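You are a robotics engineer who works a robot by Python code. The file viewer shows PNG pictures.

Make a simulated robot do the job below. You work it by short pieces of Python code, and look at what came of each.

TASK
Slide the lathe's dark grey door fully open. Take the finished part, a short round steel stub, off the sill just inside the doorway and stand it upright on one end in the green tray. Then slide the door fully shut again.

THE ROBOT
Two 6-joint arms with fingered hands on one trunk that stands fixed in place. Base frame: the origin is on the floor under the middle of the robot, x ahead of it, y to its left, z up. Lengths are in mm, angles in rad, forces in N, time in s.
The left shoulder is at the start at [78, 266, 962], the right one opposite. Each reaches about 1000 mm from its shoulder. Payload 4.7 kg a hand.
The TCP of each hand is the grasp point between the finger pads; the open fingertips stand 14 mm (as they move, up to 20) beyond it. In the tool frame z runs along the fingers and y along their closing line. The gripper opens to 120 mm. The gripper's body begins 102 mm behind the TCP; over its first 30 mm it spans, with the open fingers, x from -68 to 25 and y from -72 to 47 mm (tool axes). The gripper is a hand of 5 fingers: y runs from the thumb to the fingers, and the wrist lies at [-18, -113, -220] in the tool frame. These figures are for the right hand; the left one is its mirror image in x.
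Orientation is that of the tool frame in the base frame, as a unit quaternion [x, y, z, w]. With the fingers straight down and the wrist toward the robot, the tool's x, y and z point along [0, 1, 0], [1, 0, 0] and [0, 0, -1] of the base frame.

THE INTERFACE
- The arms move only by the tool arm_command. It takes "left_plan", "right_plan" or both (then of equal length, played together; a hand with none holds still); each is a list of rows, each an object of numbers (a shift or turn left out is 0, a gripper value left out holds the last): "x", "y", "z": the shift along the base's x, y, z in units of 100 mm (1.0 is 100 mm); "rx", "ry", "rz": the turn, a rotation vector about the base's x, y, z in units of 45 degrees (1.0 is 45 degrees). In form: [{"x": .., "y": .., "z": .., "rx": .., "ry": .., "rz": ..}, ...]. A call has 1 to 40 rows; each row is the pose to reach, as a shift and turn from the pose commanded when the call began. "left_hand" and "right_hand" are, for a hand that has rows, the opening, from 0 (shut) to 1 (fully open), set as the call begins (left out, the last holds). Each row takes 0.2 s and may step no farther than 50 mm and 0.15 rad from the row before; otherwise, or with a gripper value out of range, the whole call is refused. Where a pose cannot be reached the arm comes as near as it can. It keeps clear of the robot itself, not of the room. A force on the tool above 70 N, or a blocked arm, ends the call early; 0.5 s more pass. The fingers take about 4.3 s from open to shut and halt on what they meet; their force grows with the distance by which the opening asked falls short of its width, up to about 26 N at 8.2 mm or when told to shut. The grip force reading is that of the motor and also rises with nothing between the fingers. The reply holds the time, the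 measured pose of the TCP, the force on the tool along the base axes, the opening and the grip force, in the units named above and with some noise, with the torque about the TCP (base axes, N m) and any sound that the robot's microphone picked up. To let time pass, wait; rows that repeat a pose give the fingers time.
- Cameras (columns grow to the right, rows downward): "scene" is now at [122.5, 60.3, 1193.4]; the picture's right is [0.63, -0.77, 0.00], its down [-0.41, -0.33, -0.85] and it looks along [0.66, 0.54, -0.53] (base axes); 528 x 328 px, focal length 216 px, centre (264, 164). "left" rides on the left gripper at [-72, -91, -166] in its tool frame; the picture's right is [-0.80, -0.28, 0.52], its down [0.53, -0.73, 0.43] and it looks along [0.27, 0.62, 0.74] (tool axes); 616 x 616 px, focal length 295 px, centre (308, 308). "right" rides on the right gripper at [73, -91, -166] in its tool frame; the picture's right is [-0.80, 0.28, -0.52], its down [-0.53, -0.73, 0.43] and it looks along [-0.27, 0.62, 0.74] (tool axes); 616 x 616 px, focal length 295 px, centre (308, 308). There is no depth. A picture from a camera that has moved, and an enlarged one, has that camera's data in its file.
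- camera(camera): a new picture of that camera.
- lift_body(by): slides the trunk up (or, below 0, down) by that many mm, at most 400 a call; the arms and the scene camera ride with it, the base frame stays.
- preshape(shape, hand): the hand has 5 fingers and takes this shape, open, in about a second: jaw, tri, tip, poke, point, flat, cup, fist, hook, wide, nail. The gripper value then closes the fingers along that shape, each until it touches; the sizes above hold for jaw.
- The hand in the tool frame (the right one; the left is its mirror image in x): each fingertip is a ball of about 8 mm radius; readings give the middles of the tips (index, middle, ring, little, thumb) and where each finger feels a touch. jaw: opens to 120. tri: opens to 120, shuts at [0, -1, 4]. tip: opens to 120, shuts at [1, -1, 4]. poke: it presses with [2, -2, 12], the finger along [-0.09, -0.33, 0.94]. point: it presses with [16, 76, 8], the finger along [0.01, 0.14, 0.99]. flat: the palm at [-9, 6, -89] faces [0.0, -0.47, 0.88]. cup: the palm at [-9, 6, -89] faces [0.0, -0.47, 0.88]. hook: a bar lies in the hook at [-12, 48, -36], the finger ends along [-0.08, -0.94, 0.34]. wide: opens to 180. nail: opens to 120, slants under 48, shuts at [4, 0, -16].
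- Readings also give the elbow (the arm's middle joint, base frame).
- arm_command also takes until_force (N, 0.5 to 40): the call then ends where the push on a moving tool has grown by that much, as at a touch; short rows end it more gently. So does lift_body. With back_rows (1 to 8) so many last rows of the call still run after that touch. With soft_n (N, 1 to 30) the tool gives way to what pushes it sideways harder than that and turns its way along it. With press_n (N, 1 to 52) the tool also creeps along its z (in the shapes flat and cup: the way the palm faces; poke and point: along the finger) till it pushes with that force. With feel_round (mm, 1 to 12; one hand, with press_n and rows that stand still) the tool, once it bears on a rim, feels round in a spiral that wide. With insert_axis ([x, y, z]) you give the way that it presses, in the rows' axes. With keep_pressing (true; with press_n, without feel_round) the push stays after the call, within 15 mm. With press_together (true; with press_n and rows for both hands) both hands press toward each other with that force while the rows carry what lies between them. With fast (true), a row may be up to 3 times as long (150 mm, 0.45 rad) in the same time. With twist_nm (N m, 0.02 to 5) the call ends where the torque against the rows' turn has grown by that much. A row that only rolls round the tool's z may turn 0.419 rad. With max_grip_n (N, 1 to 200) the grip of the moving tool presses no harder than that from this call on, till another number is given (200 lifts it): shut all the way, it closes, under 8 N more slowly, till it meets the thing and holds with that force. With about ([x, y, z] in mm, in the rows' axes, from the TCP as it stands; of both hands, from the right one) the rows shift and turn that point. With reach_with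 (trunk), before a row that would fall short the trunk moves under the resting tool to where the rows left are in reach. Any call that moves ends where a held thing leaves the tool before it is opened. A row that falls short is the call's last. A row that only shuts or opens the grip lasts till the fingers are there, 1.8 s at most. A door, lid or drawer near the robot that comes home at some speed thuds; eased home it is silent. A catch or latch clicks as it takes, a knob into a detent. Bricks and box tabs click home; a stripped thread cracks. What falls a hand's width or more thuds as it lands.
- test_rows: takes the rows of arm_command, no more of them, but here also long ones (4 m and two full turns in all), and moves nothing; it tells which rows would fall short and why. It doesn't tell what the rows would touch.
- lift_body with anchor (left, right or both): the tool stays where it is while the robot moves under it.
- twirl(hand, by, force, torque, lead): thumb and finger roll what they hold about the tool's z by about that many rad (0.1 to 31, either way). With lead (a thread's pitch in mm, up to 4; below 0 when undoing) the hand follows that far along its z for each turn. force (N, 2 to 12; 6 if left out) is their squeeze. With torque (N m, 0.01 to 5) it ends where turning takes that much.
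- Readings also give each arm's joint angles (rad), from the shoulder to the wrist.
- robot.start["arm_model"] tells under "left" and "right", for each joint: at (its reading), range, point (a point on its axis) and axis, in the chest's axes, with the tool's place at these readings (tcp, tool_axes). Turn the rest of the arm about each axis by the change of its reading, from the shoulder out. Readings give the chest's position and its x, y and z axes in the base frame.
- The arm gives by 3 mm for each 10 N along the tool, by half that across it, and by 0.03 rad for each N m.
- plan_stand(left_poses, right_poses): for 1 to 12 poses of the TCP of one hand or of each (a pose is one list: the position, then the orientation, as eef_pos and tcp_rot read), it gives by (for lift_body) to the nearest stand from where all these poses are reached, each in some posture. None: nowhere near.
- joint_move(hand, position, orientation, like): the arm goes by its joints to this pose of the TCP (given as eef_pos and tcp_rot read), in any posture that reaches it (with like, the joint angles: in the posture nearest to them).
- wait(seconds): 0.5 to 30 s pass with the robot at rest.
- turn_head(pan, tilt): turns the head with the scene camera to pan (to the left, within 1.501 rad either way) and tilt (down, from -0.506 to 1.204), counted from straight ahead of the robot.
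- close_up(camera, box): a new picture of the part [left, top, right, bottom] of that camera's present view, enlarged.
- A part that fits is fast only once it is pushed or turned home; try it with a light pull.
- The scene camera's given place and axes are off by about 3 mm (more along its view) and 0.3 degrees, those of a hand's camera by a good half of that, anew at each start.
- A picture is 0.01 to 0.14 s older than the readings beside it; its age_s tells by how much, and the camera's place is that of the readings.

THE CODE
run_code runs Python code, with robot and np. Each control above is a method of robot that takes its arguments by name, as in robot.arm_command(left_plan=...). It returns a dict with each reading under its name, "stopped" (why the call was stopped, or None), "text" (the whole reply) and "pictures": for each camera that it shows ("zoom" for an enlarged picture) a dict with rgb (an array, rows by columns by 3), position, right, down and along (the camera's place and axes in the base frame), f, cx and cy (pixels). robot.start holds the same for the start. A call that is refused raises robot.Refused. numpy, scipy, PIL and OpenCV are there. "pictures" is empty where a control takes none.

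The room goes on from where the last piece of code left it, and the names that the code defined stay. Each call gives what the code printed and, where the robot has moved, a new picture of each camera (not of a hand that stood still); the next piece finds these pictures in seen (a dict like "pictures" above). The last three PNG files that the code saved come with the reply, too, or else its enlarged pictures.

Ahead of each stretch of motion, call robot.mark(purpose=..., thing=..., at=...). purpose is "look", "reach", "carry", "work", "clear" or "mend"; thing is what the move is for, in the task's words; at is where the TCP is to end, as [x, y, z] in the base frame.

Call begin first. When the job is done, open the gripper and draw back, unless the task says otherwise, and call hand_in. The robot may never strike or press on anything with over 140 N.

Request:
begin()

```text
The code runs in /workdir/runs/start0.
time_s: 0.0
left_eef_pos: [427.7, 651.6, 1193.1]
left_tcp_rot: [0.707, 0.707, 0.0, -0.001]
left_contact_force: [-0.9, 0.3, 0.3]
left_ft_torque: [0.03, -0.05, 0.03]
left_grip_width: 119.7
left_gripper_force: 0.1
left_shape: jaw
left_fingertips: [[-7.0, 68.1, 3.9], [12.8, 68.1, 4.9], [32.7, 69.4, 0.1], [51.4, 67.3, -22.8], [0.2, -68.8, 3.4]]
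left_joint angles: [0.372, 2.257, 0.0, 1.26, 2.251, -1.473, -0.138]
left_elbow: [48.9, 594.0, 1231.3]
right_eef_pos: [508.4, 72.1, 1394.7]
right_tcp_rot: [0.707, 0.707, -0.001, 0.0]
right_contact_force: [0.5, 0.5, 1.2]
right_ft_torque: [0.0, -0.03, 0.0]
right_grip_width: 119.6
right_gripper_force: 0.1
right_shape: jaw
right_fingertips: [[6.2, 67.4, 3.5], [-13.2, 68.2, 4.2], [-33.1, 68.7, -0.5], [-51.0, 66.9, -21.8], [-0.5, -68.9, 2.5]]
right_joint angles: [2.693, 0.155, 0.0, 0.042, 0.332, -2.007, 0.466]
right_elbow: [232.4, -76.1, 1358.0]
trunk travel left (down, up): [-437.0, 503.0]
chest position: [2.9, 3.6, 961.3]
chest axes: [[1.0, -0.0002, -0.0025], [0.0002, 1.0, -0.003], [0.0025, 0.003, 1.0]]
head pan, tilt: [0.686, 0.55]
at 0 s; pictures: scene, right, left
```

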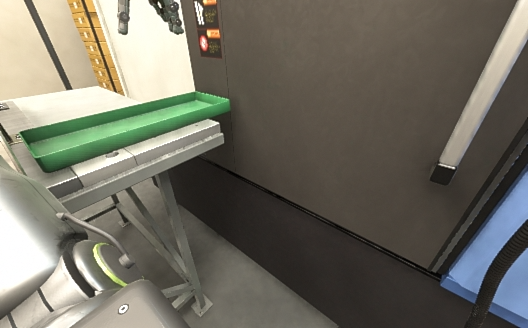

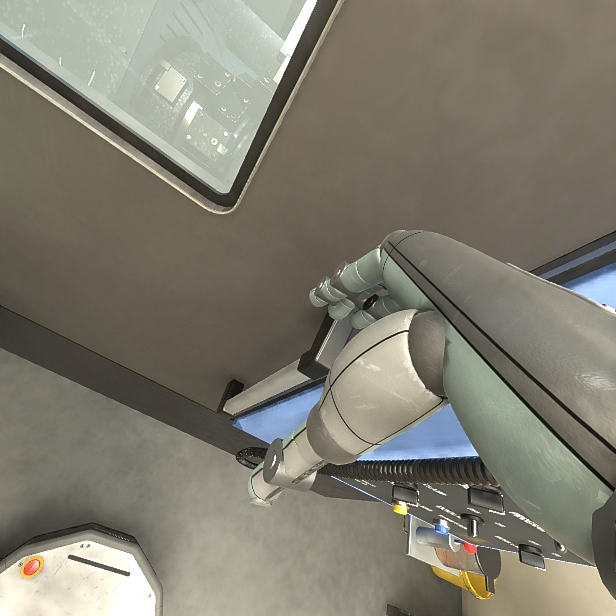

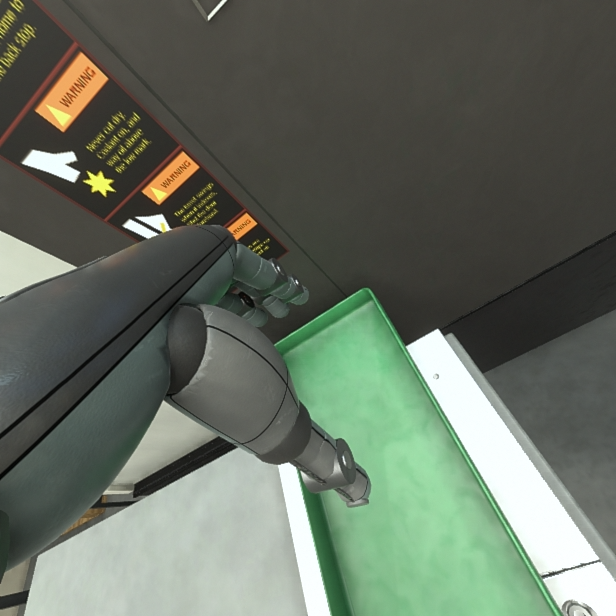

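```python
s=robot.start
for k,v in s.items():
    if k not in('pictures','text'): print(k,v)
for k,p in s['pictures'].items():
    print(k,{a:(b if a!='rgb' else b.shape) for a,b in p.items()})
print([m for m in dir(robot) if not m.startswith('_')])
```

```text
stopped None
time_s 0.0
left_eef_pos [427.7, 651.6, 1193.1]
left_tcp_rot [0.707, 0.707, 0.0, -0.001]
left_contact_force [-0.9, 0.3, 0.3]
left_ft_torque [0.03, -0.05, 0.03]
left_grip_width 119.7
left_gripper_force 0.1
left_shape jaw
left_fingertips [[-7.0, 68.1, 3.9], [12.8, 68.1, 4.9], [32.7, 69.4, 0.1], [51.4, 67.3, -22.8], [0.2, -68.8, 3.4]]
left_joint angles [0.372, 2.257, 0.0, 1.26, 2.251, -1.473, -0.138]
left_elbow [48.9, 594.0, 1231.3]
right_eef_pos [508.4, 72.1, 1394.7]
right_tcp_rot [0.707, 0.707, -0.001, 0.0]
right_contact_force [0.5, 0.5, 1.2]
right_ft_torque [0.0, -0.03, 0.0]
right_grip_width 119.6
right_gripper_force 0.1
right_shape jaw
right_fingertips [[6.2, 67.4, 3.5], [-13.2, 68.2, 4.2], [-33.1, 68.7, -0.5], [-51.0, 66.9, -21.8], [-0.5, -68.9, 2.5]]
right_joint angles [2.693, 0.155, 0.0, 0.042, 0.332, -2.007, 0.466]
right_elbow [232.4, -76.1, 1358.0]
trunk travel left (down, up) [-437.0, 503.0]
chest position [2.9, 3.6, 961.3]
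chest axes [[1.0, -0.0002, -0.0025], [0.0002, 1.0, -0.003], [0.0025, 0.003, 1.0]]
head pan, tilt [0.686, 0.55]
arm_model {'left': {'at': [0.37228, 2.25689, 0.0, 1.26013, 2.25165, -1.47323, -0.13858], 'range': [[-1.15192, 2.96706], [-0.40143, 2.56563], [0.0, 0.0], [0.03491, 2.51327], [-2.86234, 2.86234], [-2.00713, 2.00713], [-3.00197, 3.00197]], 'point': [[67.6, 188.4, 1.1], [75.7, 263.5, 2.8], [58.0, 363.4, 81.0], [46.7, 592.8, 274.9], [121.3, 632.0, 344.5], [308.4, 661.9, 459.7], [341.6, 662.2, 415.9]], 'axis': [[0.0007, -0.9545, -0.2984], [0.9306, -0.1085, 0.3495], [0.0, 0.0, 0.0], [0.3388, 0.6169, -0.7104], [-0.8437, -0.135, -0.5195], [0.1103, -0.9908, 0.0783], [-0.605, -0.0044, 0.7962]], 'slides': [False, False, False, False, False, False, False], 'tcp': [422.7, 645.3, 239.7], 'tool_axes': [[-0.0002, 1.0, 0.0053], [1.0, 0.0002, 0.0041], [0.0041, 0.0053, -1.0]]}, 'right': {'at': [2.69287, 0.15603, 0.0, 0.04102, 0.33231, -2.00661, 0.46583], 'range': [[-1.15192, 2.96706], [-0.40143, 2.56563], [0.0, 0.0], [0.03491, 2.51327], [-2.86234, 2.86234], [-2.00713, 2.00713], [-3.00197, 3.00197]], 'point': [[67.6, -194.1, -0.1], [77.2, -257.3, 40.3], [131.9, -206.3, 144.3], [230.4, -83.1, 400.2], [300.9, -44.6, 474.3], [387.3, 44.7, 657.9], [420.6, 44.9, 614.1]], 'axis': [[-0.0007, -0.9562, 0.2927], [0.902, -0.127, -0.4125], [0.0, 0.0, 0.0], [0.0612, -0.9085, 0.4135], [0.3899, 0.4031, 0.8279], [0.3576, -0.8948, 0.2672], [0.6046, 0.0038, -0.7965]], 'slides': [False, False, False, False, False, False, False], 'tcp': [501.5, 63.6, 438.1], 'tool_axes': [[0.0001, 1.0, 0.0048], [1.0, -0.0001, 0.0036], [0.0036, 0.0049, -1.0]]}}
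scene {'position': array([ 122.5,   60.3, 1193.4]), 'right': array([ 6.327e-01, -7.744e-01,  7.000e-04]), 'down': array([-0.4068, -0.3332, -0.8506]), 'along': array([ 0.6589,  0.5378, -0.5259]), 'f': 216.5, 'cx': 264.0, 'cy': 164.0, 'age_s': 0.139, 'rgb': (328, 528, 3)}
right {'position': array([ 417.7,  146.9, 1561.2]), 'right': array([ 0.2806, -0.8032,  0.5256]), 'down': array([-0.7332, -0.5327, -0.4226]), 'along': array([ 0.6195, -0.2667, -0.7383]), 'f': 294.7, 'cx': 308.0, 'cy': 308.0, 'age_s': 0.112, 'rgb': (616, 616, 3)}
left {'position': array([ 337.1,  580.2, 1358.7]), 'right': array([-0.2778, -0.8047, -0.5246]), 'down': array([-0.7341,  0.5301, -0.4243]), 'along': array([ 0.6196,  0.2672, -0.7381]), 'f': 294.7, 'cx': 308.0, 'cy': 308.0, 'age_s': 0.122, 'rgb': (616, 616, 3)}
['Refused', 'start']
at 0 s; pictures: none, as the robot has not moved
```

```python
from PIL import Image, ImageDraw
from scipy.spatial.transform import Rotation as R
import pickle
def save(p,name,scale=1):
    im=Image.fromarray(np.asarray(p['rgb']).astype(np.uint8))
    if scale!=1: im=im.resize((int(im.width*scale),int(im.height*scale)),Image.LANCZOS)
    im.save(name)
def ray(p,u,v):
    d=np.array(p['along'])+np.array(p['right'])*(u-p['cx'])/p['f']+np.array(p['down'])*(v-p['cy'])/p['f']
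    return np.array(p['position'],float),d/np.linalg.norm(d)
def proj(p,X):
    d=np.array(X,float)-p['position']
    z=d@p['along']
    return np.array([p['cx']+p['f']*(d@p['right'])/z,p['cy']+p['f']*(d@p['down'])/z])
def tri(*rs):
    A=np.zeros((3,3));b=np.zeros(3)
    for o,d in rs:
        M=np.eye(3)-np.outer(d,d);A+=M;b+=M@o
    X=np.linalg.solve(A,b)
    return X,[round(float(np.linalg.norm(np.cross(X-o,d))),1) for o,d in rs]
def hit(p,u,v,ax,val):
    o,d=ray(p,u,v);return o+d*(val-o[ax])/d[ax]
P0=s['pictures']
save(P0['scene'],'s0.png',2.5)
robot.mark(purpose='look',thing="lathe's door",at=s['right_eef_pos'])
r=robot.turn_head(pan=0.0,tilt=0.1)
print(r['text'])
P1=robot.camera(camera='scene')['pictures']['scene']
save(P1,'s1.png',2.5)
```

```text
time_s: 1.5
left_eef_pos: [427.4, 651.8, 1192.8]
left_tcp_rot: [0.707, 0.707, -0.001, 0.0]
left_contact_force: [-0.5, -0.5, -0.3]
left_ft_torque: [0.02, -0.04, 0.01]
left_grip_width: 119.7
left_gripper_force: 0.0
left_shape: jaw
left_fingertips: [[-7.0, 68.1, 3.9], [12.8, 68.1, 4.9], [32.7, 69.4, 0.1], [51.4, 67.3, -22.8], [0.2, -68.8, 3.4]]
left_joint angles: [0.372, 2.257, 0.0, 1.26, 2.251, -1.475, -0.138]
left_elbow: [51.9, 595.8, 1233.5]
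right_eef_pos: [508.1, 72.4, 1394.9]
right_tcp_rot: [0.707, 0.707, -0.002, -0.001]
right_contact_force: [-0.1, -1.0, 0.3]
right_ft_torque: [0.01, -0.03, 0.02]
right_grip_width: 119.6
right_gripper_force: 0.0
right_shape: jaw
right_fingertips: [[6.2, 67.4, 3.5], [-13.2, 68.2, 4.2], [-33.1, 68.7, -0.5], [-51.0, 66.9, -21.8], [-0.5, -68.9, 2.5]]
right_joint angles: [2.684, 0.155, 0.0, 0.063, 0.333, -2.019, 0.469]
right_elbow: [238.3, -77.2, 1357.9]
trunk travel left (down, up): [-437.0, 503.0]
chest position: [2.8, 3.5, 961.3]
chest axes: [[1.0, 0.0, -0.0024], [0.0, 1.0, -0.003], [0.0024, 0.003, 1.0]]
head pan, tilt: [0.002, 0.098]
at 1 s; pictures: scene, s0.png, s1.png
```

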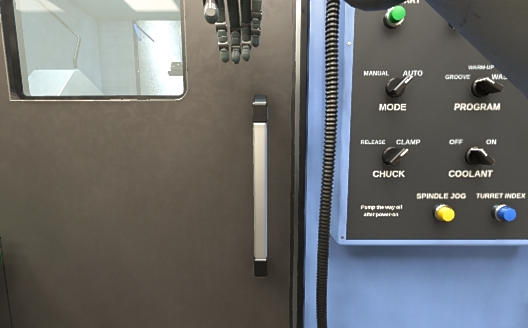

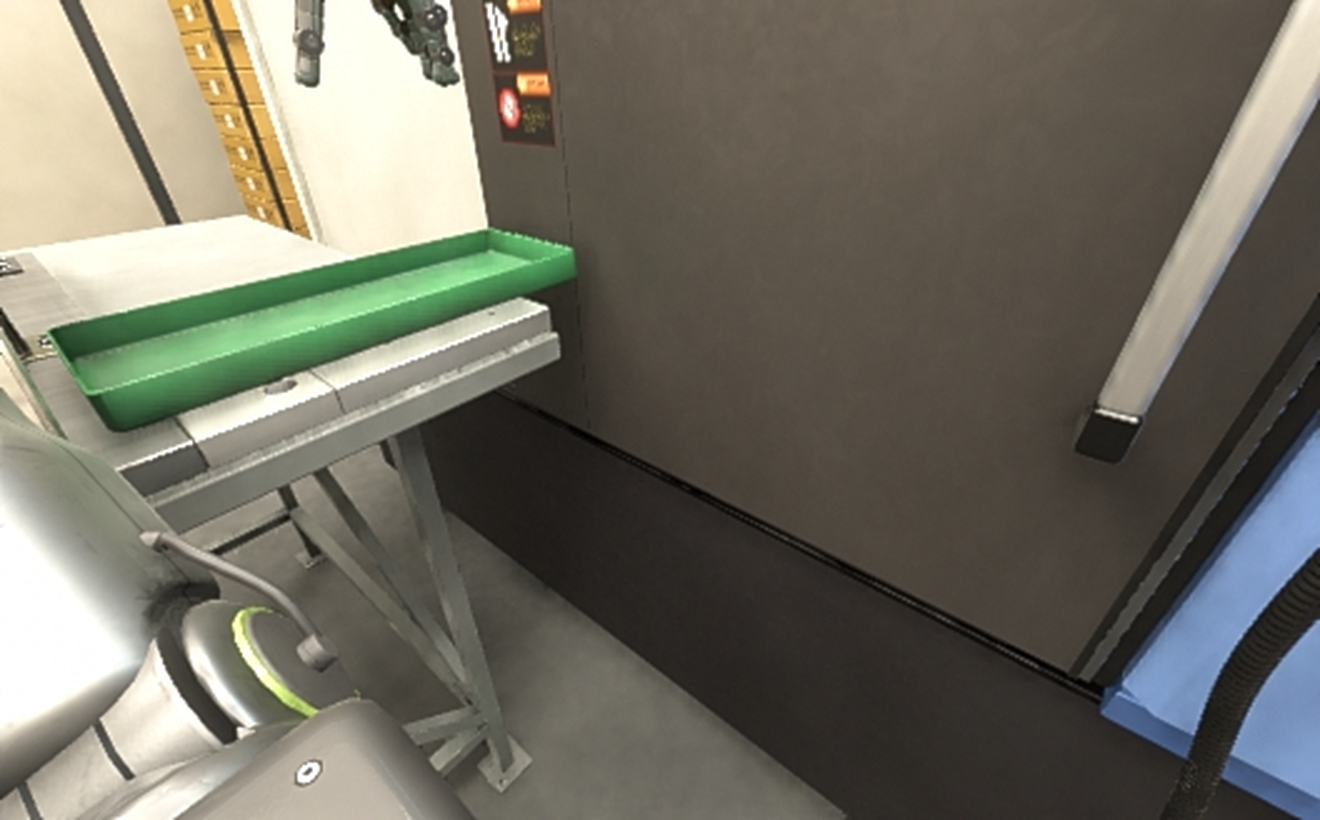

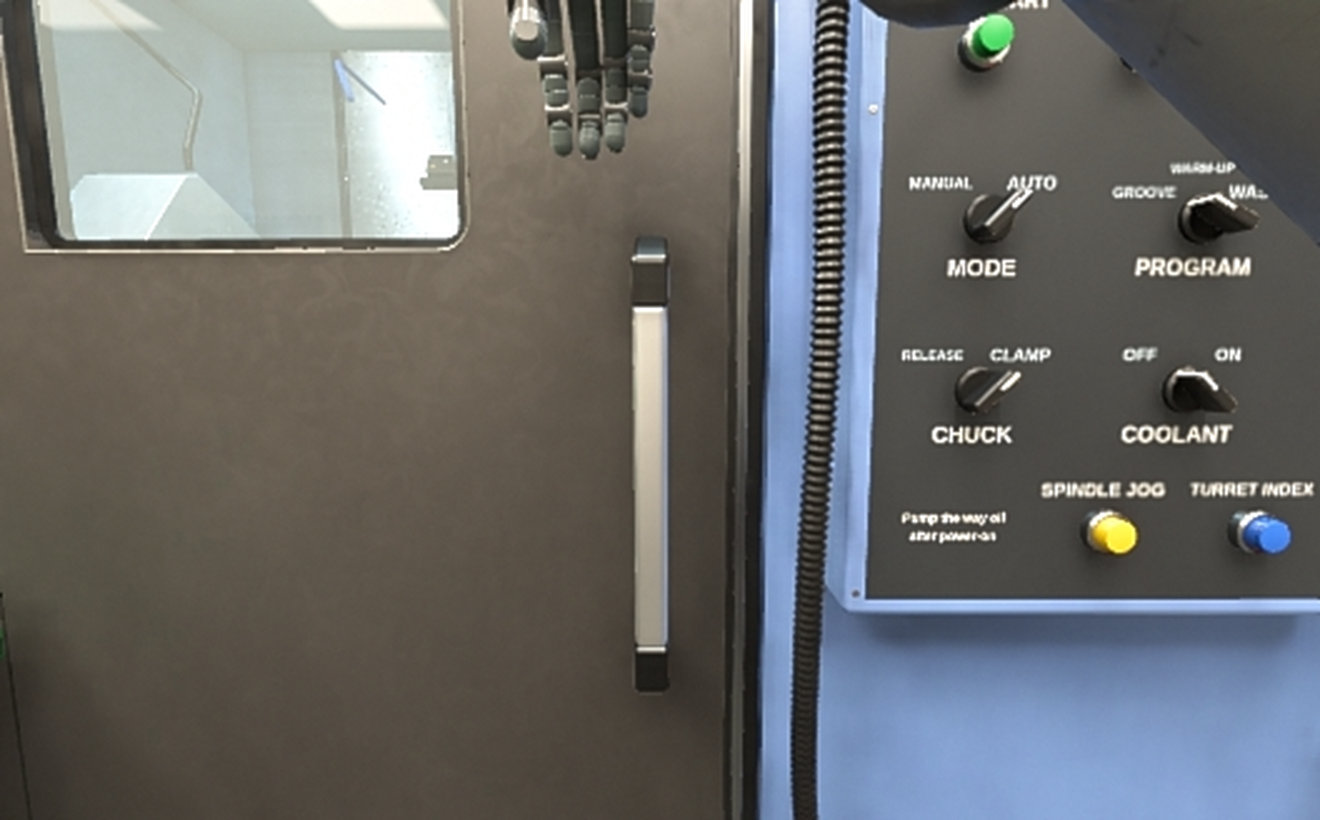

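```python
def info(p): return {a:(np.round(b,4).tolist() if a!='rgb' else b.shape) for a,b in p.items()}
def zoom(cam,box,name=None):
    z=robot.close_up(camera=cam,box=list(box))['pictures']['zoom']
    if name: save(z,name)
    return z
print(info(P1))
Z1=zoom('scene',[200,80,330,290],'z1.png');print(info(Z1))
Z2=zoom('right',[200,270,380,450],'z2.png');print(info(Z2))
PR=robot.camera(camera='right')['pictures']['right'];save(PR,'pr.png',2)
```

```text
{'position': [145.0, 3.7, 1235.3], 'right': [0.001, -1.0, 0.003], 'down': [-0.1007, -0.003, -0.9949], 'along': [0.9949, 0.0007, -0.1007], 'f': 216.5, 'cx': 264.0, 'cy': 164.0, 'age_s': 0.136, 'rgb': (328, 528, 3)}
{'position': [145.0, 3.7, 1235.3], 'right': [0.001, -1.0, 0.003], 'down': [-0.1007, -0.003, -0.9949], 'along': [0.9949, 0.0007, -0.1007], 'f': 338.1, 'cx': 262.4, 'cy': 131.2, 'age_s': 0.136, 'rgb': (328, 528, 3)}
{'position': [417.6, 147.3, 1561.4], 'right': [0.2815, -0.8026, 0.5261], 'down': [-0.7336, -0.5333, -0.4211], 'along': [0.6186, -0.2674, -0.7388], 'f': 1008.7, 'cx': 369.6, 'cy': 130.0, 'age_s': 0.142, 'rgb': (616, 616, 3)}
at 1 s; pictures: z1.png, z2.png, pr.png
```

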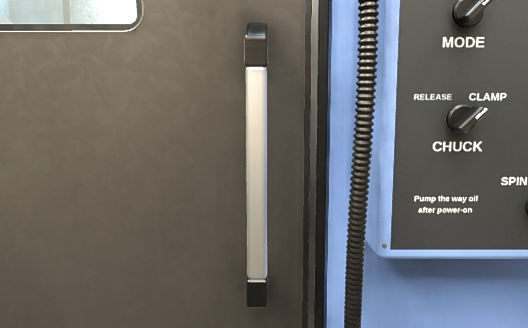

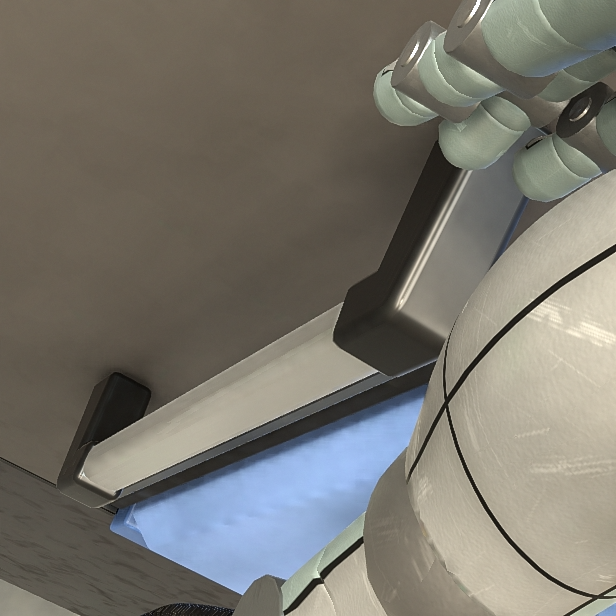

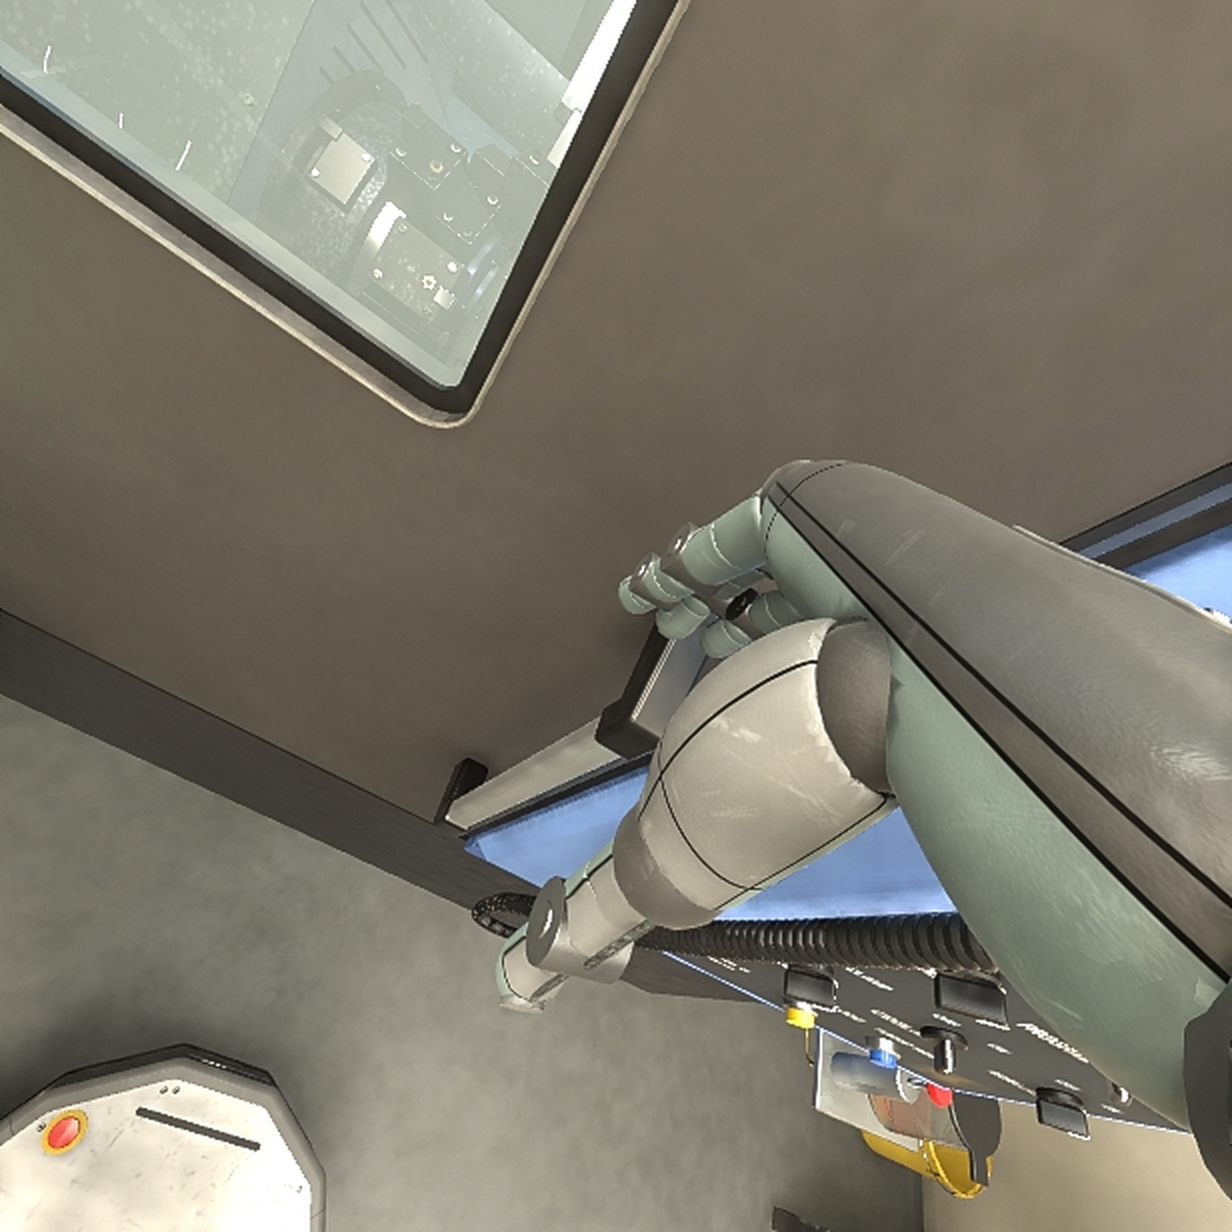

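```python
Z3=zoom('scene',[216,85,304,140]);save(Z3,'z3.png',2)
Z4=zoom('scene',[216,235,304,290]);save(Z4,'z4.png',2)
Z5=zoom('right',[195,350,295,450]);save(Z5,'z5.png',2)
```

```text
at 1 s; pictures: z3.png, z4.png, z5.png
```

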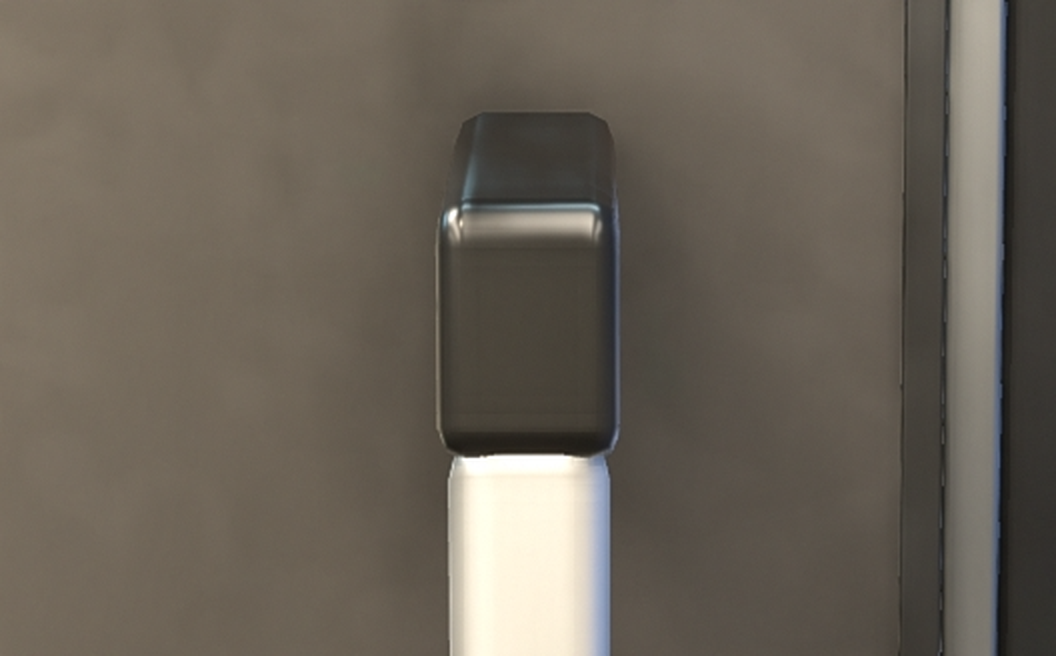

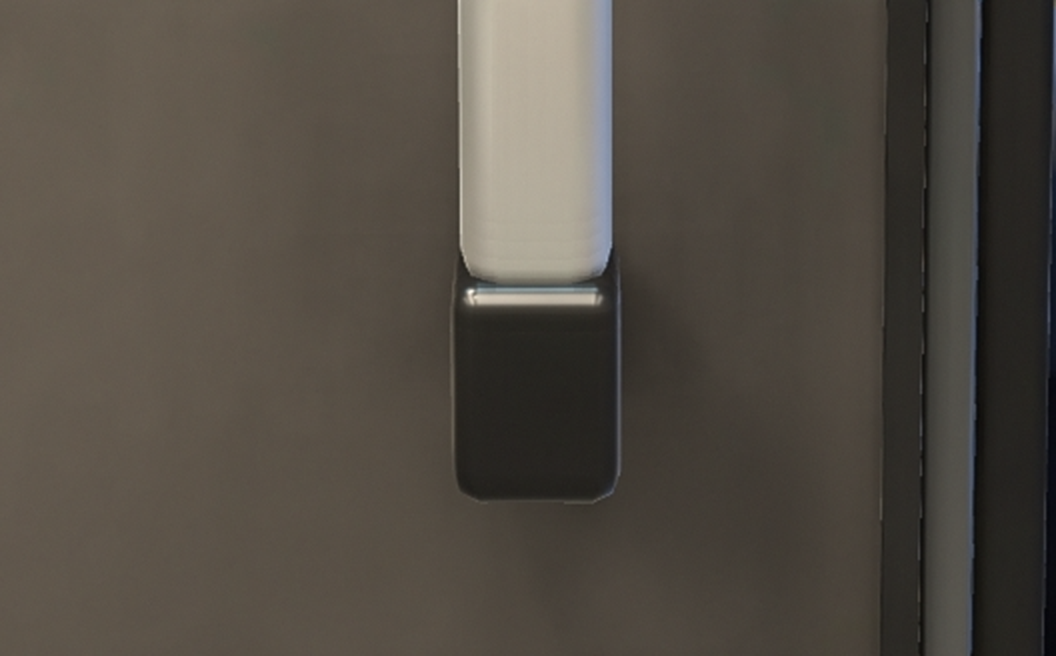

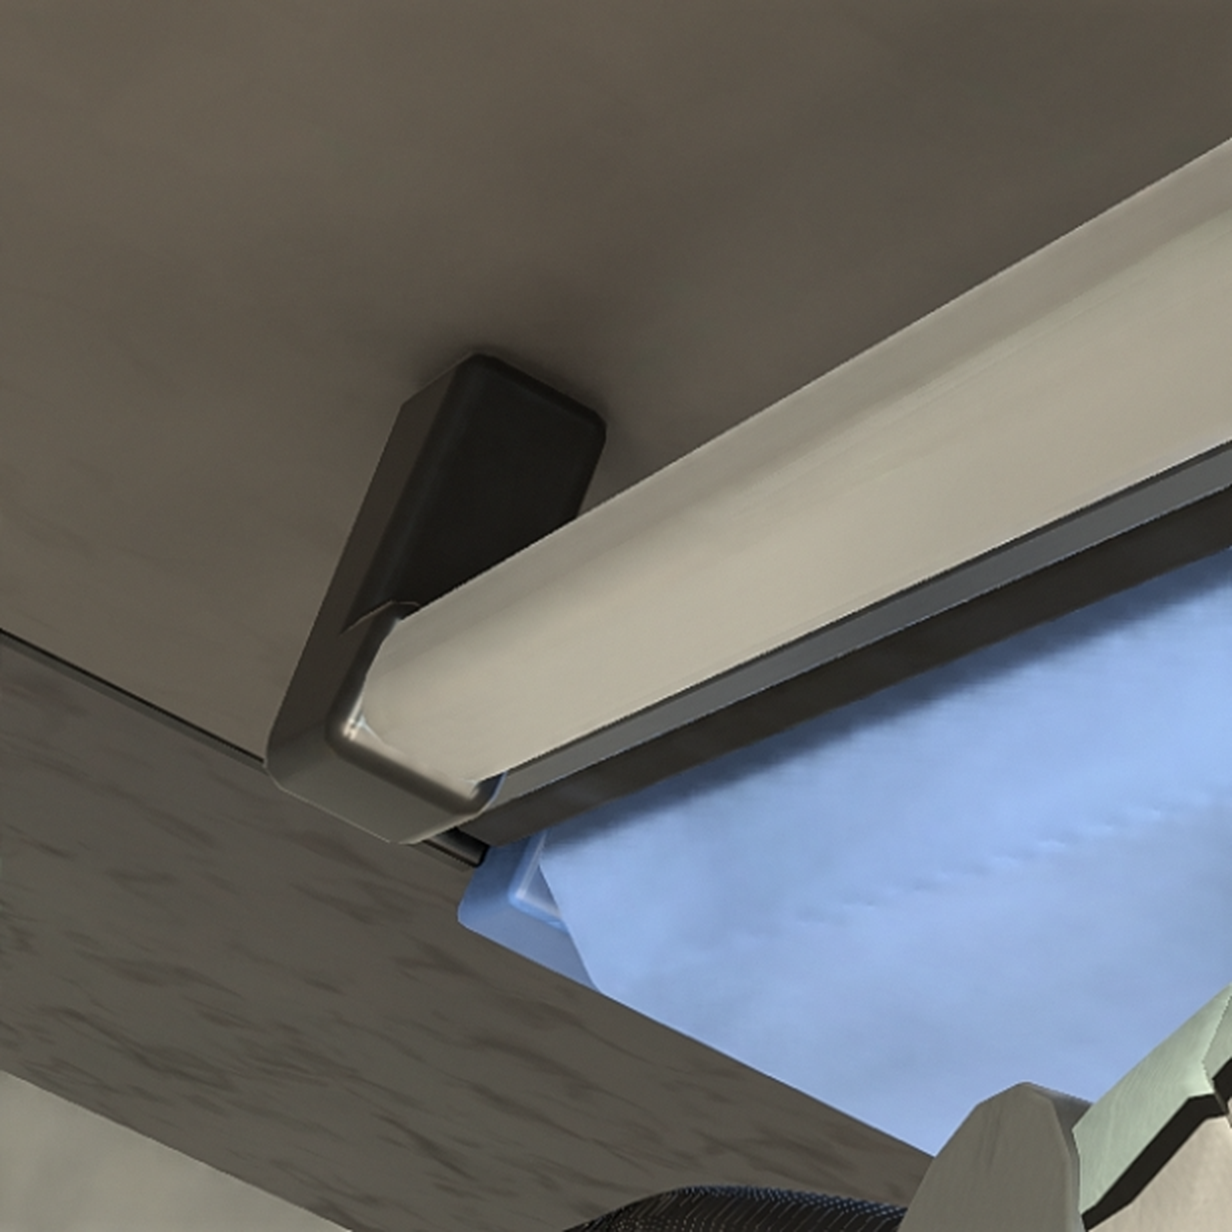

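```python
np.set_printoptions(precision=1,suppress=True)
S0=P0['scene'];L0=P0['left']
print('bottom blk front top left',tri(ray(Z4,468/2,298/2),ray(Z5,348/2,733/2),ray(S0,1096/2.5,410/2.5)))
print('bottom blk front top right',tri(ray(Z4,603/2,298/2),ray(Z5,472/2,797/2),ray(S0,1138/2.5,421/2.5)))
print('bottom blk front bot left',tri(ray(Z4,462/2,495/2),ray(Z5,272/2,778/2),ray(S0,1076/2.5,451/2.5)))
print('top blk front bot left',tri(ray(Z3,442/2,448/2),ray(Z2,335,343)))
print('top blk front top left',tri(ray(Z3,452/2,215/2),ray(Z2,397,305)))
print('window br corner',tri(ray(P1,461/2.5,245/2.5),ray(PR,455/2,427/2)))
for x in (600,620,630,640,650):
    print(x,'bracket base',hit(Z5,480/2,353/2,0,x),hit(Z5,605/2,420/2,0,x))
```

```text
bottom blk front top left (array([575.5,  24.9, 989.5]), [2.6, 0.8, 2.0])
bottom blk front top right (array([575.4,   1.8, 989.7]), [3.2, 2.1, 1.3])
bottom blk front bot left (array([573.9,  25.4, 954.1]), [2.0, 0.7, 1.5])
top blk front bot left (array([ 572.6,   26.5, 1272.9]), [0.5, 0.5])
top blk front top left (array([ 575.1,   25.7, 1310.2]), [1.3, 1.3])
window br corner (array([ 652.3,  185.4, 1335.1]), [1.0, 1.0])
600 bracket base [ 600.    52.4 1084.9] [ 600.    32.8 1085.1]
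620 bracket base [ 620.    42.  1032.7] [ 620.    20.3 1032.8]
630 bracket base [ 630.    36.8 1006.5] [ 630.    14.  1006.7]
640 bracket base [640.   31.6 980.4] [640.    7.7 980.6]
650 bracket base [650.   26.4 954.3] [650.    1.4 954.5]
at 1 s; pictures: none, as the robot has not moved
```

```python
PL=robot.camera(camera='left')['pictures']['left'];save(PL,'pl.png',2)
def crop(p,box,name,scale):
    im=Image.fromarray(np.asarray(p['rgb']).astype(np.uint8)).crop(box)
    im.resize((im.width*scale,im.height*scale),Image.BICUBIC).save(name)
crop(S0,(0,0,260,200),'s0c.png',5)
```

```text
at 1 s; pictures: pl.png, s0c.png
```

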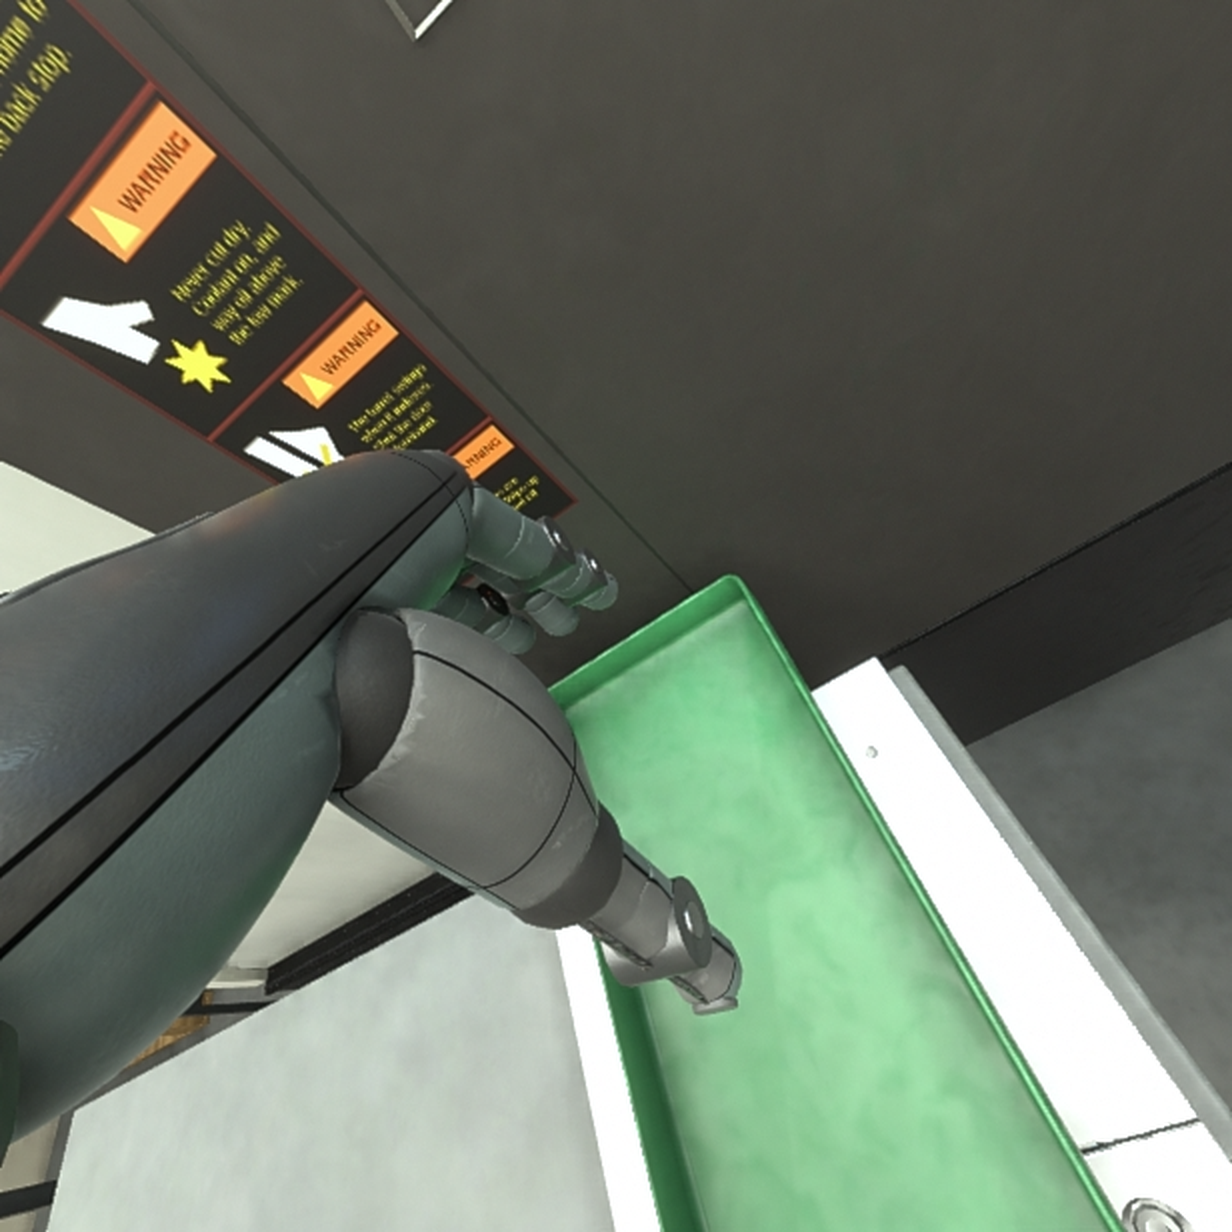

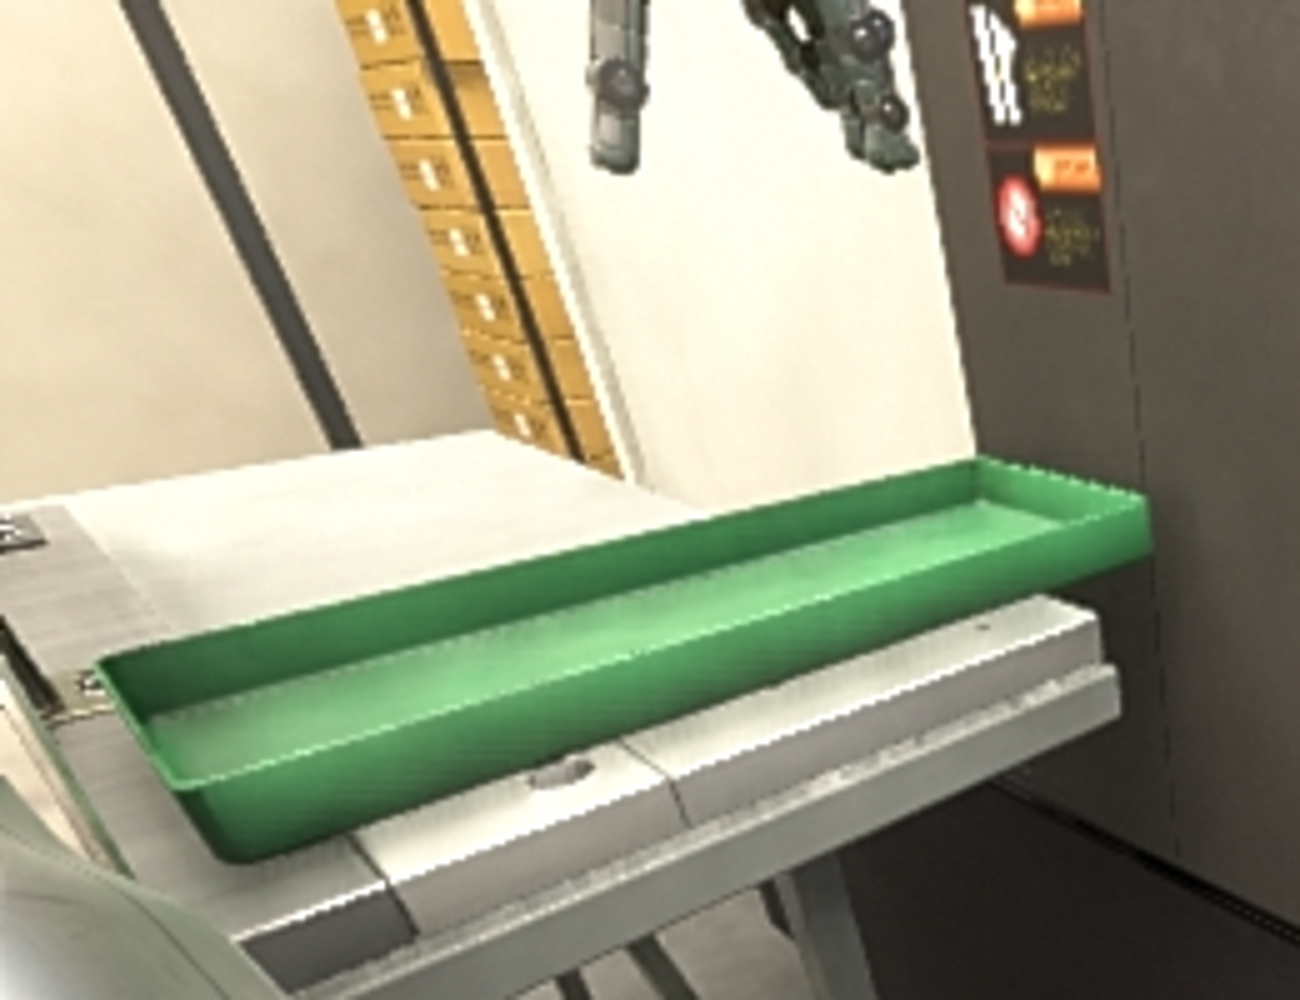

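```python
print('tray rim corner near door',tri(ray(S0,1146/5,497/5),ray(PL,736/2,574/2)))
print('table corner top',tri(ray(S0,1095/5,615/5),ray(PL,876/2,657/2)))
print('screw',tri(ray(S0,983/5,627/5),ray(PL,872/2,751/2)))
print('bolt',tri(ray(S0,560/5,775/5),ray(PL,1152/2,1226/2)))
print('label br',tri(ray(S0,1110/5,293/5),ray(PL,578/2,501/2)))
print('label 2',tri(ray(S0,1096/5,141/5),ray(PL,492/2,417/2)))
print('win bl',tri(ray(P1,25/2.5,251/2.5),ray(PL,416/2,40/2)))
X=tri(ray(S0,1146/5,497/5),ray(PL,736/2,574/2))[0]
for uv in [(978,455),(95,662),(172,790)]:
    print('rim',hit(S0,uv[0]/5,uv[1]/5,2,X[2]))
for uv in [(130,0),(440,335),(690,590)]: print('door edge',hit(PL,uv[0]/2,uv[1]/2,0,650))
print('lathe left',hit(S0,975/5,450/5,0,650))
for uv in [(590,432),(800,535),(1070,672)]: print('door bottom',hit(S0,uv[0]/2.5,uv[1]/2.5,0,650))
for uv in [(903,300),(945,300),(1003,300)]: print('door right',hit(Z3,uv[0]/2,uv[1]/2,0,650))
print('yellow',tri(ray(P1,1118/2.5,537/2.5),ray(PR,799/2,1022/2)))
print('blue',tri(ray(P1,1271/2.5,536/2.5),ray(PR,883/2,1063/2)))
```

```text
tray rim corner near door (array([610.3, 608.9, 997.1]), [0.8, 0.8])
table corner top (array([517.6, 559.2, 954.3]), [0.6, 0.6])
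screw (array([462.7, 594.7, 954.6]), [0.5, 0.5])
bolt (array([238.2, 601.2, 950.4]), [1.4, 1.4])
label br (array([ 644.4,  665.1, 1113.6]), [0.3, 0.3])
label 2 (array([ 644.5,  665.5, 1197.9]), [0.7, 0.7])
win bl (array([ 651.1,  585.1, 1327.3]), [1.0, 1.0])
rim [611.6 794.4 997.1]
rim [123.6 773.7 997.1]
rim [122.2 594.3 997.1]
door edge [ 650.   653.5 1384.9]
door edge [ 650.   656.2 1245.4]
door edge [650.  652.6 959.4]
lathe left [650.  855.1 985.2]
door bottom [650.  647.9 665.9]
door bottom [650.  248.9 670.6]
door bottom [650.  -57.4 668.2]
door right [ 650.   -58.3 1308.1]
door right [ 650.   -66.4 1308.2]
door right [ 650.   -77.5 1308.2]
yellow (array([ 522.7, -322.3, 1105.1]), [2.7, 2.7])
blue (array([ 522. , -430.9, 1106.5]), [2.6, 2.6])
at 1 s; pictures: none, as the robot has not moved
```

```python
from scipy.optimize import least_squares
from scipy.spatial.transform import Slerp
AM=s['arm_model']
CH0=np.array(s['chest position']);CA=np.array(s['chest axes']).T
def fk(h,q,lift=0):
    m=AM[h];Rm=np.eye(3);t=np.zeros(3);pts=[]
    for i in range(7):
        p=np.array(m['point'][i]);a=np.array(m['axis'][i])
        pts.append(Rm@p+t)
        if i==2: continue
        Ri=R.from_rotvec(a/np.linalg.norm(a)*(q[i]-m['at'][i])).as_matrix()
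        t=t+Rm@(p-Ri@p);Rm=Rm@Ri
    tcp=Rm@np.array(m['tcp'])+t;Rt=Rm@np.array(m['tool_axes']).T
    C=CH0+[0,0,lift]
    return CA@tcp+C,CA@Rt,np.array([CA@p+C for p in pts])
IDX=[0,1,3,4,5,6]
def ik(h,p,Rt,q0,lift=0):
    rg=np.array(AM[h]['range'])[IDX]
    def full(x):
        q=np.zeros(7);q[IDX]=x;return q
    def f(x):
        a,b,_=fk(h,full(x),lift)
        return np.r_[a-p,300*R.from_matrix(b@Rt.T).as_rotvec()]
    x0=np.clip(np.array(q0)[IDX],rg[:,0]+1e-4,rg[:,1]-1e-4)
    o=least_squares(f,x0,bounds=(rg[:,0],rg[:,1]),max_nfev=60)
    return full(o.x),np.linalg.norm(o.fun)
def allik(h,p,Rt,lift=0,n=25):
    rg=np.array(AM[h]['range']);out=[];rs=np.random.RandomState(0)
    for i in range(n):
        q,e=ik(h,p,Rt,rs.uniform(rg[:,0],rg[:,1]),lift)
        if e<1 and not any(np.abs(q-o).max()<0.05 for o in out): out.append(q)
    return out
def Rz(d): return R.from_euler('z',d,degrees=True).as_matrix()
def Ry(d): return R.from_euler('y',d,degrees=True).as_matrix()
def Rx(d): return R.from_euler('x',d,degrees=True).as_matrix()
qL=np.array(s['left_joint angles'])
print(fk('left',qL)[0])
RH=np.array([[0,0,-1],[0,1,0],[1,0,0]],float).T
for lift in (0,200,350):
  for y in (13,280,550):
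    for q in allik('left',np.array([588,y,1170.]),RH,lift,12):
        pts=fk('left',q,lift)[2]
        print(lift,y,np.round(q,2).tolist(),'elb',pts[3],'wr',pts[5])
```

```text
[ 426.4  649.7 1198. ]
0 550 [0.07, 2.34, 0.0, 2.26, -2.62, 1.22, 0.43] elb [  90.4  574.2 1259.9] wr [ 367.6  436.6 1152.2]
0 550 [0.7, 1.49, 0.0, 2.3, 0.41, -1.72, 2.66] elb [211.6 674.4 989.4] wr [ 367.7  436.5 1152.1]
0 550 [0.07, 2.34, 0.0, 2.26, 0.52, -1.22, -2.71] elb [  90.5  574.  1260.1] wr [ 367.7  436.5 1152.1]
200 550 [0.23, 1.2, 0.0, 2.43, -0.08, -1.6, 2.73] elb [ 167.6  661.7 1022.9] wr [ 367.7  436.5 1152.1]
350 550 [0.0, 0.81, 0.0, 2.3, -0.45, -1.27, 2.64] elb [ 103.9  577.6 1018.3] wr [ 367.7  436.5 1152.1]
350 550 [0.0, 0.81, 0.0, 2.3, 2.69, 1.27, -0.5] elb [ 103.8  577.7 1018.4] wr [ 367.6  436.6 1152.2]
at 1 s; pictures: none, as the robot has not moved
```

```python
RH2=np.array([[0,0,1],[0,-1,0],[1,0,0]],float).T
for h,RR,nm in (('left',RH2,'y=-Y'),('right',RH,'y=+Y')):
 for pitch in (0,25):
  for lift in (0,250):
   for y in (13,280,550):
    for q in allik(h,np.array([588,y,1170.]),Ry(pitch)@RR,lift,10):
        pts=fk(h,q,lift)[2]
        print(h,nm,pitch,lift,y,np.round(q,2).tolist(),'elb',pts[3],'wr',pts[5])
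```

```text
left y=-Y 0 0 13 [1.36, -0.0, 0.0, 2.32, -2.78, 1.93, 1.94] elb [497.6 157.3 888.5] wr [ 367.7  126.5 1187.8]
left y=-Y 0 0 13 [1.36, -0.0, 0.0, 2.32, 0.36, -1.93, -1.2] elb [497.6 157.2 888.6] wr [ 367.6  126.4 1187.9]
left y=-Y 0 0 280 [0.98, 1.24, 0.0, 2.31, -1.93, 1.01, 2.29] elb [316.2 627.5 964.3] wr [ 367.7  393.5 1187.8]
left y=-Y 0 0 280 [0.98, 1.24, 0.0, 2.31, 1.21, -1.01, -0.85] elb [316.3 627.5 964.3] wr [ 367.6  393.4 1187.8]
left y=-Y 0 250 280 [0.32, 0.95, 0.0, 2.49, -2.32, 0.77, 2.06] elb [215.4 606.2 990.4] wr [ 367.7  393.5 1187.8]
left y=-Y 0 250 280 [0.32, 0.95, 0.0, 2.49, 0.82, -0.77, -1.08] elb [215.5 606.1 990.4] wr [ 367.6  393.4 1187.9]
left y=-Y 25 0 280 [1.25, 1.1, 0.0, 2.07, -1.64, 1.5, 2.36] elb [ 384.9  573.7 1005.7] wr [ 395.9  393.5 1279.3]
left y=-Y 25 0 280 [1.25, 1.1, 0.0, 2.07, 1.5, -1.5, -0.78] elb [ 385.   573.6 1005.8] wr [ 395.8  393.4 1279.3]
left y=-Y 25 0 550 [0.24, 2.09, 0.0, 1.5, -0.21, 0.91, 0.96] elb [  85.4  637.5 1177.2] wr [ 395.8  663.5 1279.2]
left y=-Y 25 0 550 [0.67, 1.76, 0.0, 1.52, -0.79, 1.11, 1.39] elb [ 139.   676.4 1076. ] wr [ 395.9  663.5 1279.2]
left y=-Y 25 0 550 [0.67, 1.76, 0.0, 1.52, 2.35, -1.11, -1.75] elb [ 139.3  676.4 1075.8] wr [ 395.8  663.4 1279.4]
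left y=-Y 25 250 280 [0.58, 1.05, 0.0, 2.41, -1.95, 1.15, 2.29] elb [ 281.4  615.8 1067.4] wr [ 395.9  393.5 1279.3]
left y=-Y 25 250 280 [0.58, 1.05, 0.0, 2.41, 1.19, -1.15, -0.86] elb [ 281.5  615.7 1067.4] wr [ 395.8  393.4 1279.3]
right y=+Y 0 0 13 [1.36, -0.1, 0.0, 2.29, 0.26, -1.92, -1.28] elb [ 484.2 -117.8  882.1] wr [ 367.7 -100.4 1187.8]
right y=+Y 25 250 13 [0.86, -0.4, 0.0, 2.37, 0.11, -2.0, -1.48] elb [355.3 -56.7 957.1] wr [ 395.8 -100.4 1279.3]
at 1 s; pictures: none, as the robot has not moved
```

```python
import itertools,time
def wrist_tool(h):
    p,Rt,pts=fk(h,AM[h]['at']);a=CA@np.array(AM[h]['axis'][6])
    return Rt.T@(pts[5]-p),Rt.T@((pts[6]-pts[5])/np.linalg.norm(pts[6]-pts[5]))
WT={h:wrist_tool(h) for h in AM};print(WT)
def rot(a,t):
    K=np.array([[0,-a[2],a[1]],[a[2],0,-a[0]],[-a[1],a[0],0]]);return np.eye(3)+np.sin(t)*K+(1-np.cos(t))*K@K
MD={h:(np.array(AM[h]['point'])@CA.T+CH0,np.array([a/max(np.linalg.norm(a),1e-9) for a in np.array(AM[h]['axis'])@CA.T]),np.array(AM[h]['at']),np.array(AM[h]['range'])) for h in AM}
def fk3(h,x):
    P,A,at,_=MD[h]
    R0=rot(A[0],x[0]-at[0]);p1=P[0]+R0@(P[1]-P[0]);R1=R0@rot(A[1],x[1]-at[1]);p3=p1+R1@(P[3]-P[1]);R3=R1@rot(A[3],x[2]-at[3])
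    w=p3+R3@(P[5]-P[3]);p4=p3+R3@(P[4]-P[3])
    J=np.array([np.cross(A[0],w-P[0]),np.cross(R0@A[1],w-p1),np.cross(R1@A[3],w-p3)]).T
    return w,J,(p1,p3,p4)
from scipy.spatial import cKDTree
TAB={}
for h in AM:
    rg=MD[h][3][[0,1,3]]
    G=np.array(list(itertools.product(np.linspace(*rg[0],24),np.linspace(*rg[1],18),np.linspace(*rg[2],16))))
    TAB[h]=(G,cKDTree(np.array([fk3(h,g)[0] for g in G])))
def ik3(h,w,k=5):
    G,T=TAB[h];rg=MD[h][3][[0,1,3]];out=[]
    for i in T.query(w,k)[1]:
        x=G[i].copy()
        if any(np.abs(x-o[0]).max()<0.35 for o in out): continue
        for it in range(15):
            p,J,pts=fk3(h,x);e=w-p
            if np.linalg.norm(e)<0.5:
                if not any(np.abs(x-o[0]).max()<0.05 for o in out): out.append((x,pts,np.linalg.svd(J)[1][-1]))
                break
            x=np.clip(x+np.linalg.solve(J.T@J+100*np.eye(3),J.T@e),rg[:,0],rg[:,1])
    return out
def dbox(p,lo,hi): return np.linalg.norm(np.maximum(0,np.maximum(np.array(lo)-p,p-np.array(hi))),axis=-1)
def clear(pts,w,lift):
    L=np.array([0,0,lift]);p1,p3,p4=[p+L for p in pts]
    S=np.r_[np.linspace(p1,p3,6),np.linspace(p3,p4,3),np.linspace(p4,w,4)]
    return min(dbox(S,[-400,555,0],[520,1600,954]).min(),dbox(S,[120,594,950],[612,795,997]).min()),min(dbox(S,[515,-900,1030],[700,-120,1800]).min(),(650-S[:,0]).min()),dbox(S[3:],[-150,-110,700+lift],[170,110,1330+lift]).min()
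def evalpose(h,p,Rt,lift):
    w=p+Rt@WT[h][0];ax=Rt@WT[h][1];res=[]
    for x,pts,sv in ik3(h,w-[0,0,lift]):
        f=w-[0,0,lift]-pts[2];f/=np.linalg.norm(f)
        res.append(dict(x=x,bend=np.arccos(f@ax),sv=sv,cl=clear(pts,w,lift),elb=pts[1]+[0,0,lift]))
    return res
t=time.time();out=[]
for h,(nm,RR),pitch,yaw,z,lift in itertools.product(AM,(('+Y',RH),('-Y',RH2)),(-20,0,20,40),(-30,-15,0,15,30),(1100,1210),(0,100,200,300,400,500)):
    ok=[];
    for y in (13,150,290,400,480,550):
        rs=[r for r in evalpose(h,np.array([588.,y,z]),Rz(yaw)@Ry(pitch)@RR,lift) if r['bend']<1.93 and min(r['cl'])>85]
        if not rs: break
        ok.append((y,max(rs,key=lambda r:min(r['cl']))))
    if len(ok)>=4: out.append((h,nm,pitch,yaw,z,lift,ok[-1][0],round(max(r['bend'] for _,r in ok),2),round(min(r['bend'] for _,r in ok),2),round(max(r['x'][2] for _,r in ok),2),round(min(r['x'][1] for _,r in ok),2),round(min(min(r['cl']) for _,r in ok)),round(min(r['sv'] for _,r in ok))))
print(time.time()-t,len(out))
for o in out: print(*o)
```

```text
{'left': (array([  17.8, -113.4, -220.4]), array([0. , 0.6, 0.8])), 'right': (array([ -17.9, -113.4, -220.3]), array([-0. ,  0.6,  0.8]))}
5.209242343902588 24
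left -Y -20 -30 1210 500 550 1.64 1.02 1.9 -0.1 130 134
left -Y -20 -15 1210 500 550 1.23 0.74 2.02 -0.29 86 176
left -Y 0 -30 1100 500 550 1.63 1.11 1.83 -0.1 121 119
left -Y 0 -30 1210 400 550 1.36 0.82 2.22 -0.03 113 163
left -Y 0 -30 1210 500 550 1.46 0.96 2.07 -0.09 133 157
left -Y 0 -15 1100 500 550 1.19 0.81 1.95 -0.27 88 168
left -Y 0 -15 1210 300 550 1.5 0.48 2.45 -0.19 90 94
left -Y 20 -30 1100 500 550 1.51 1.16 1.95 -0.11 128 148
left -Y 20 -30 1210 300 550 1.64 0.98 2.26 0.13 97 123
left -Y 20 -30 1210 400 550 1.6 1.01 2.24 0.01 131 158
left -Y 20 -30 1210 500 550 1.53 1.08 2.14 -0.07 134 165
left -Y 20 -15 1210 100 550 1.85 0.66 2.21 0.23 103 47
left -Y 20 -15 1210 200 400 1.86 0.61 2.35 0.09 101 64
left -Y 20 -15 1210 300 550 1.82 0.71 2.41 -0.07 112 64
left -Y 20 -15 1210 400 550 1.7 0.65 2.38 -0.21 99 139
left -Y 40 -30 1100 400 550 1.81 1.36 2.08 -0.06 103 168
left -Y 40 -30 1100 500 550 1.69 1.39 1.96 -0.11 123 159
left -Y 40 -30 1210 200 550 1.85 1.24 2.02 0.26 109 137
left -Y 40 -30 1210 300 550 1.88 1.15 2.11 0.15 142 146
left -Y 40 -30 1210 400 550 1.88 1.29 2.14 0.04 142 138
left -Y 40 -30 1210 500 550 1.82 1.35 2.09 -0.05 139 168
left -Y 40 -15 1100 400 550 1.81 1.08 2.22 -0.22 92 179
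left -Y 40 -15 1100 500 550 1.61 1.12 2.09 -0.26 85 185
left -Y 40 -15 1210 500 550 1.82 1.08 2.23 -0.21 98 177
at 1 s; pictures: none, as the robot has not moved
```

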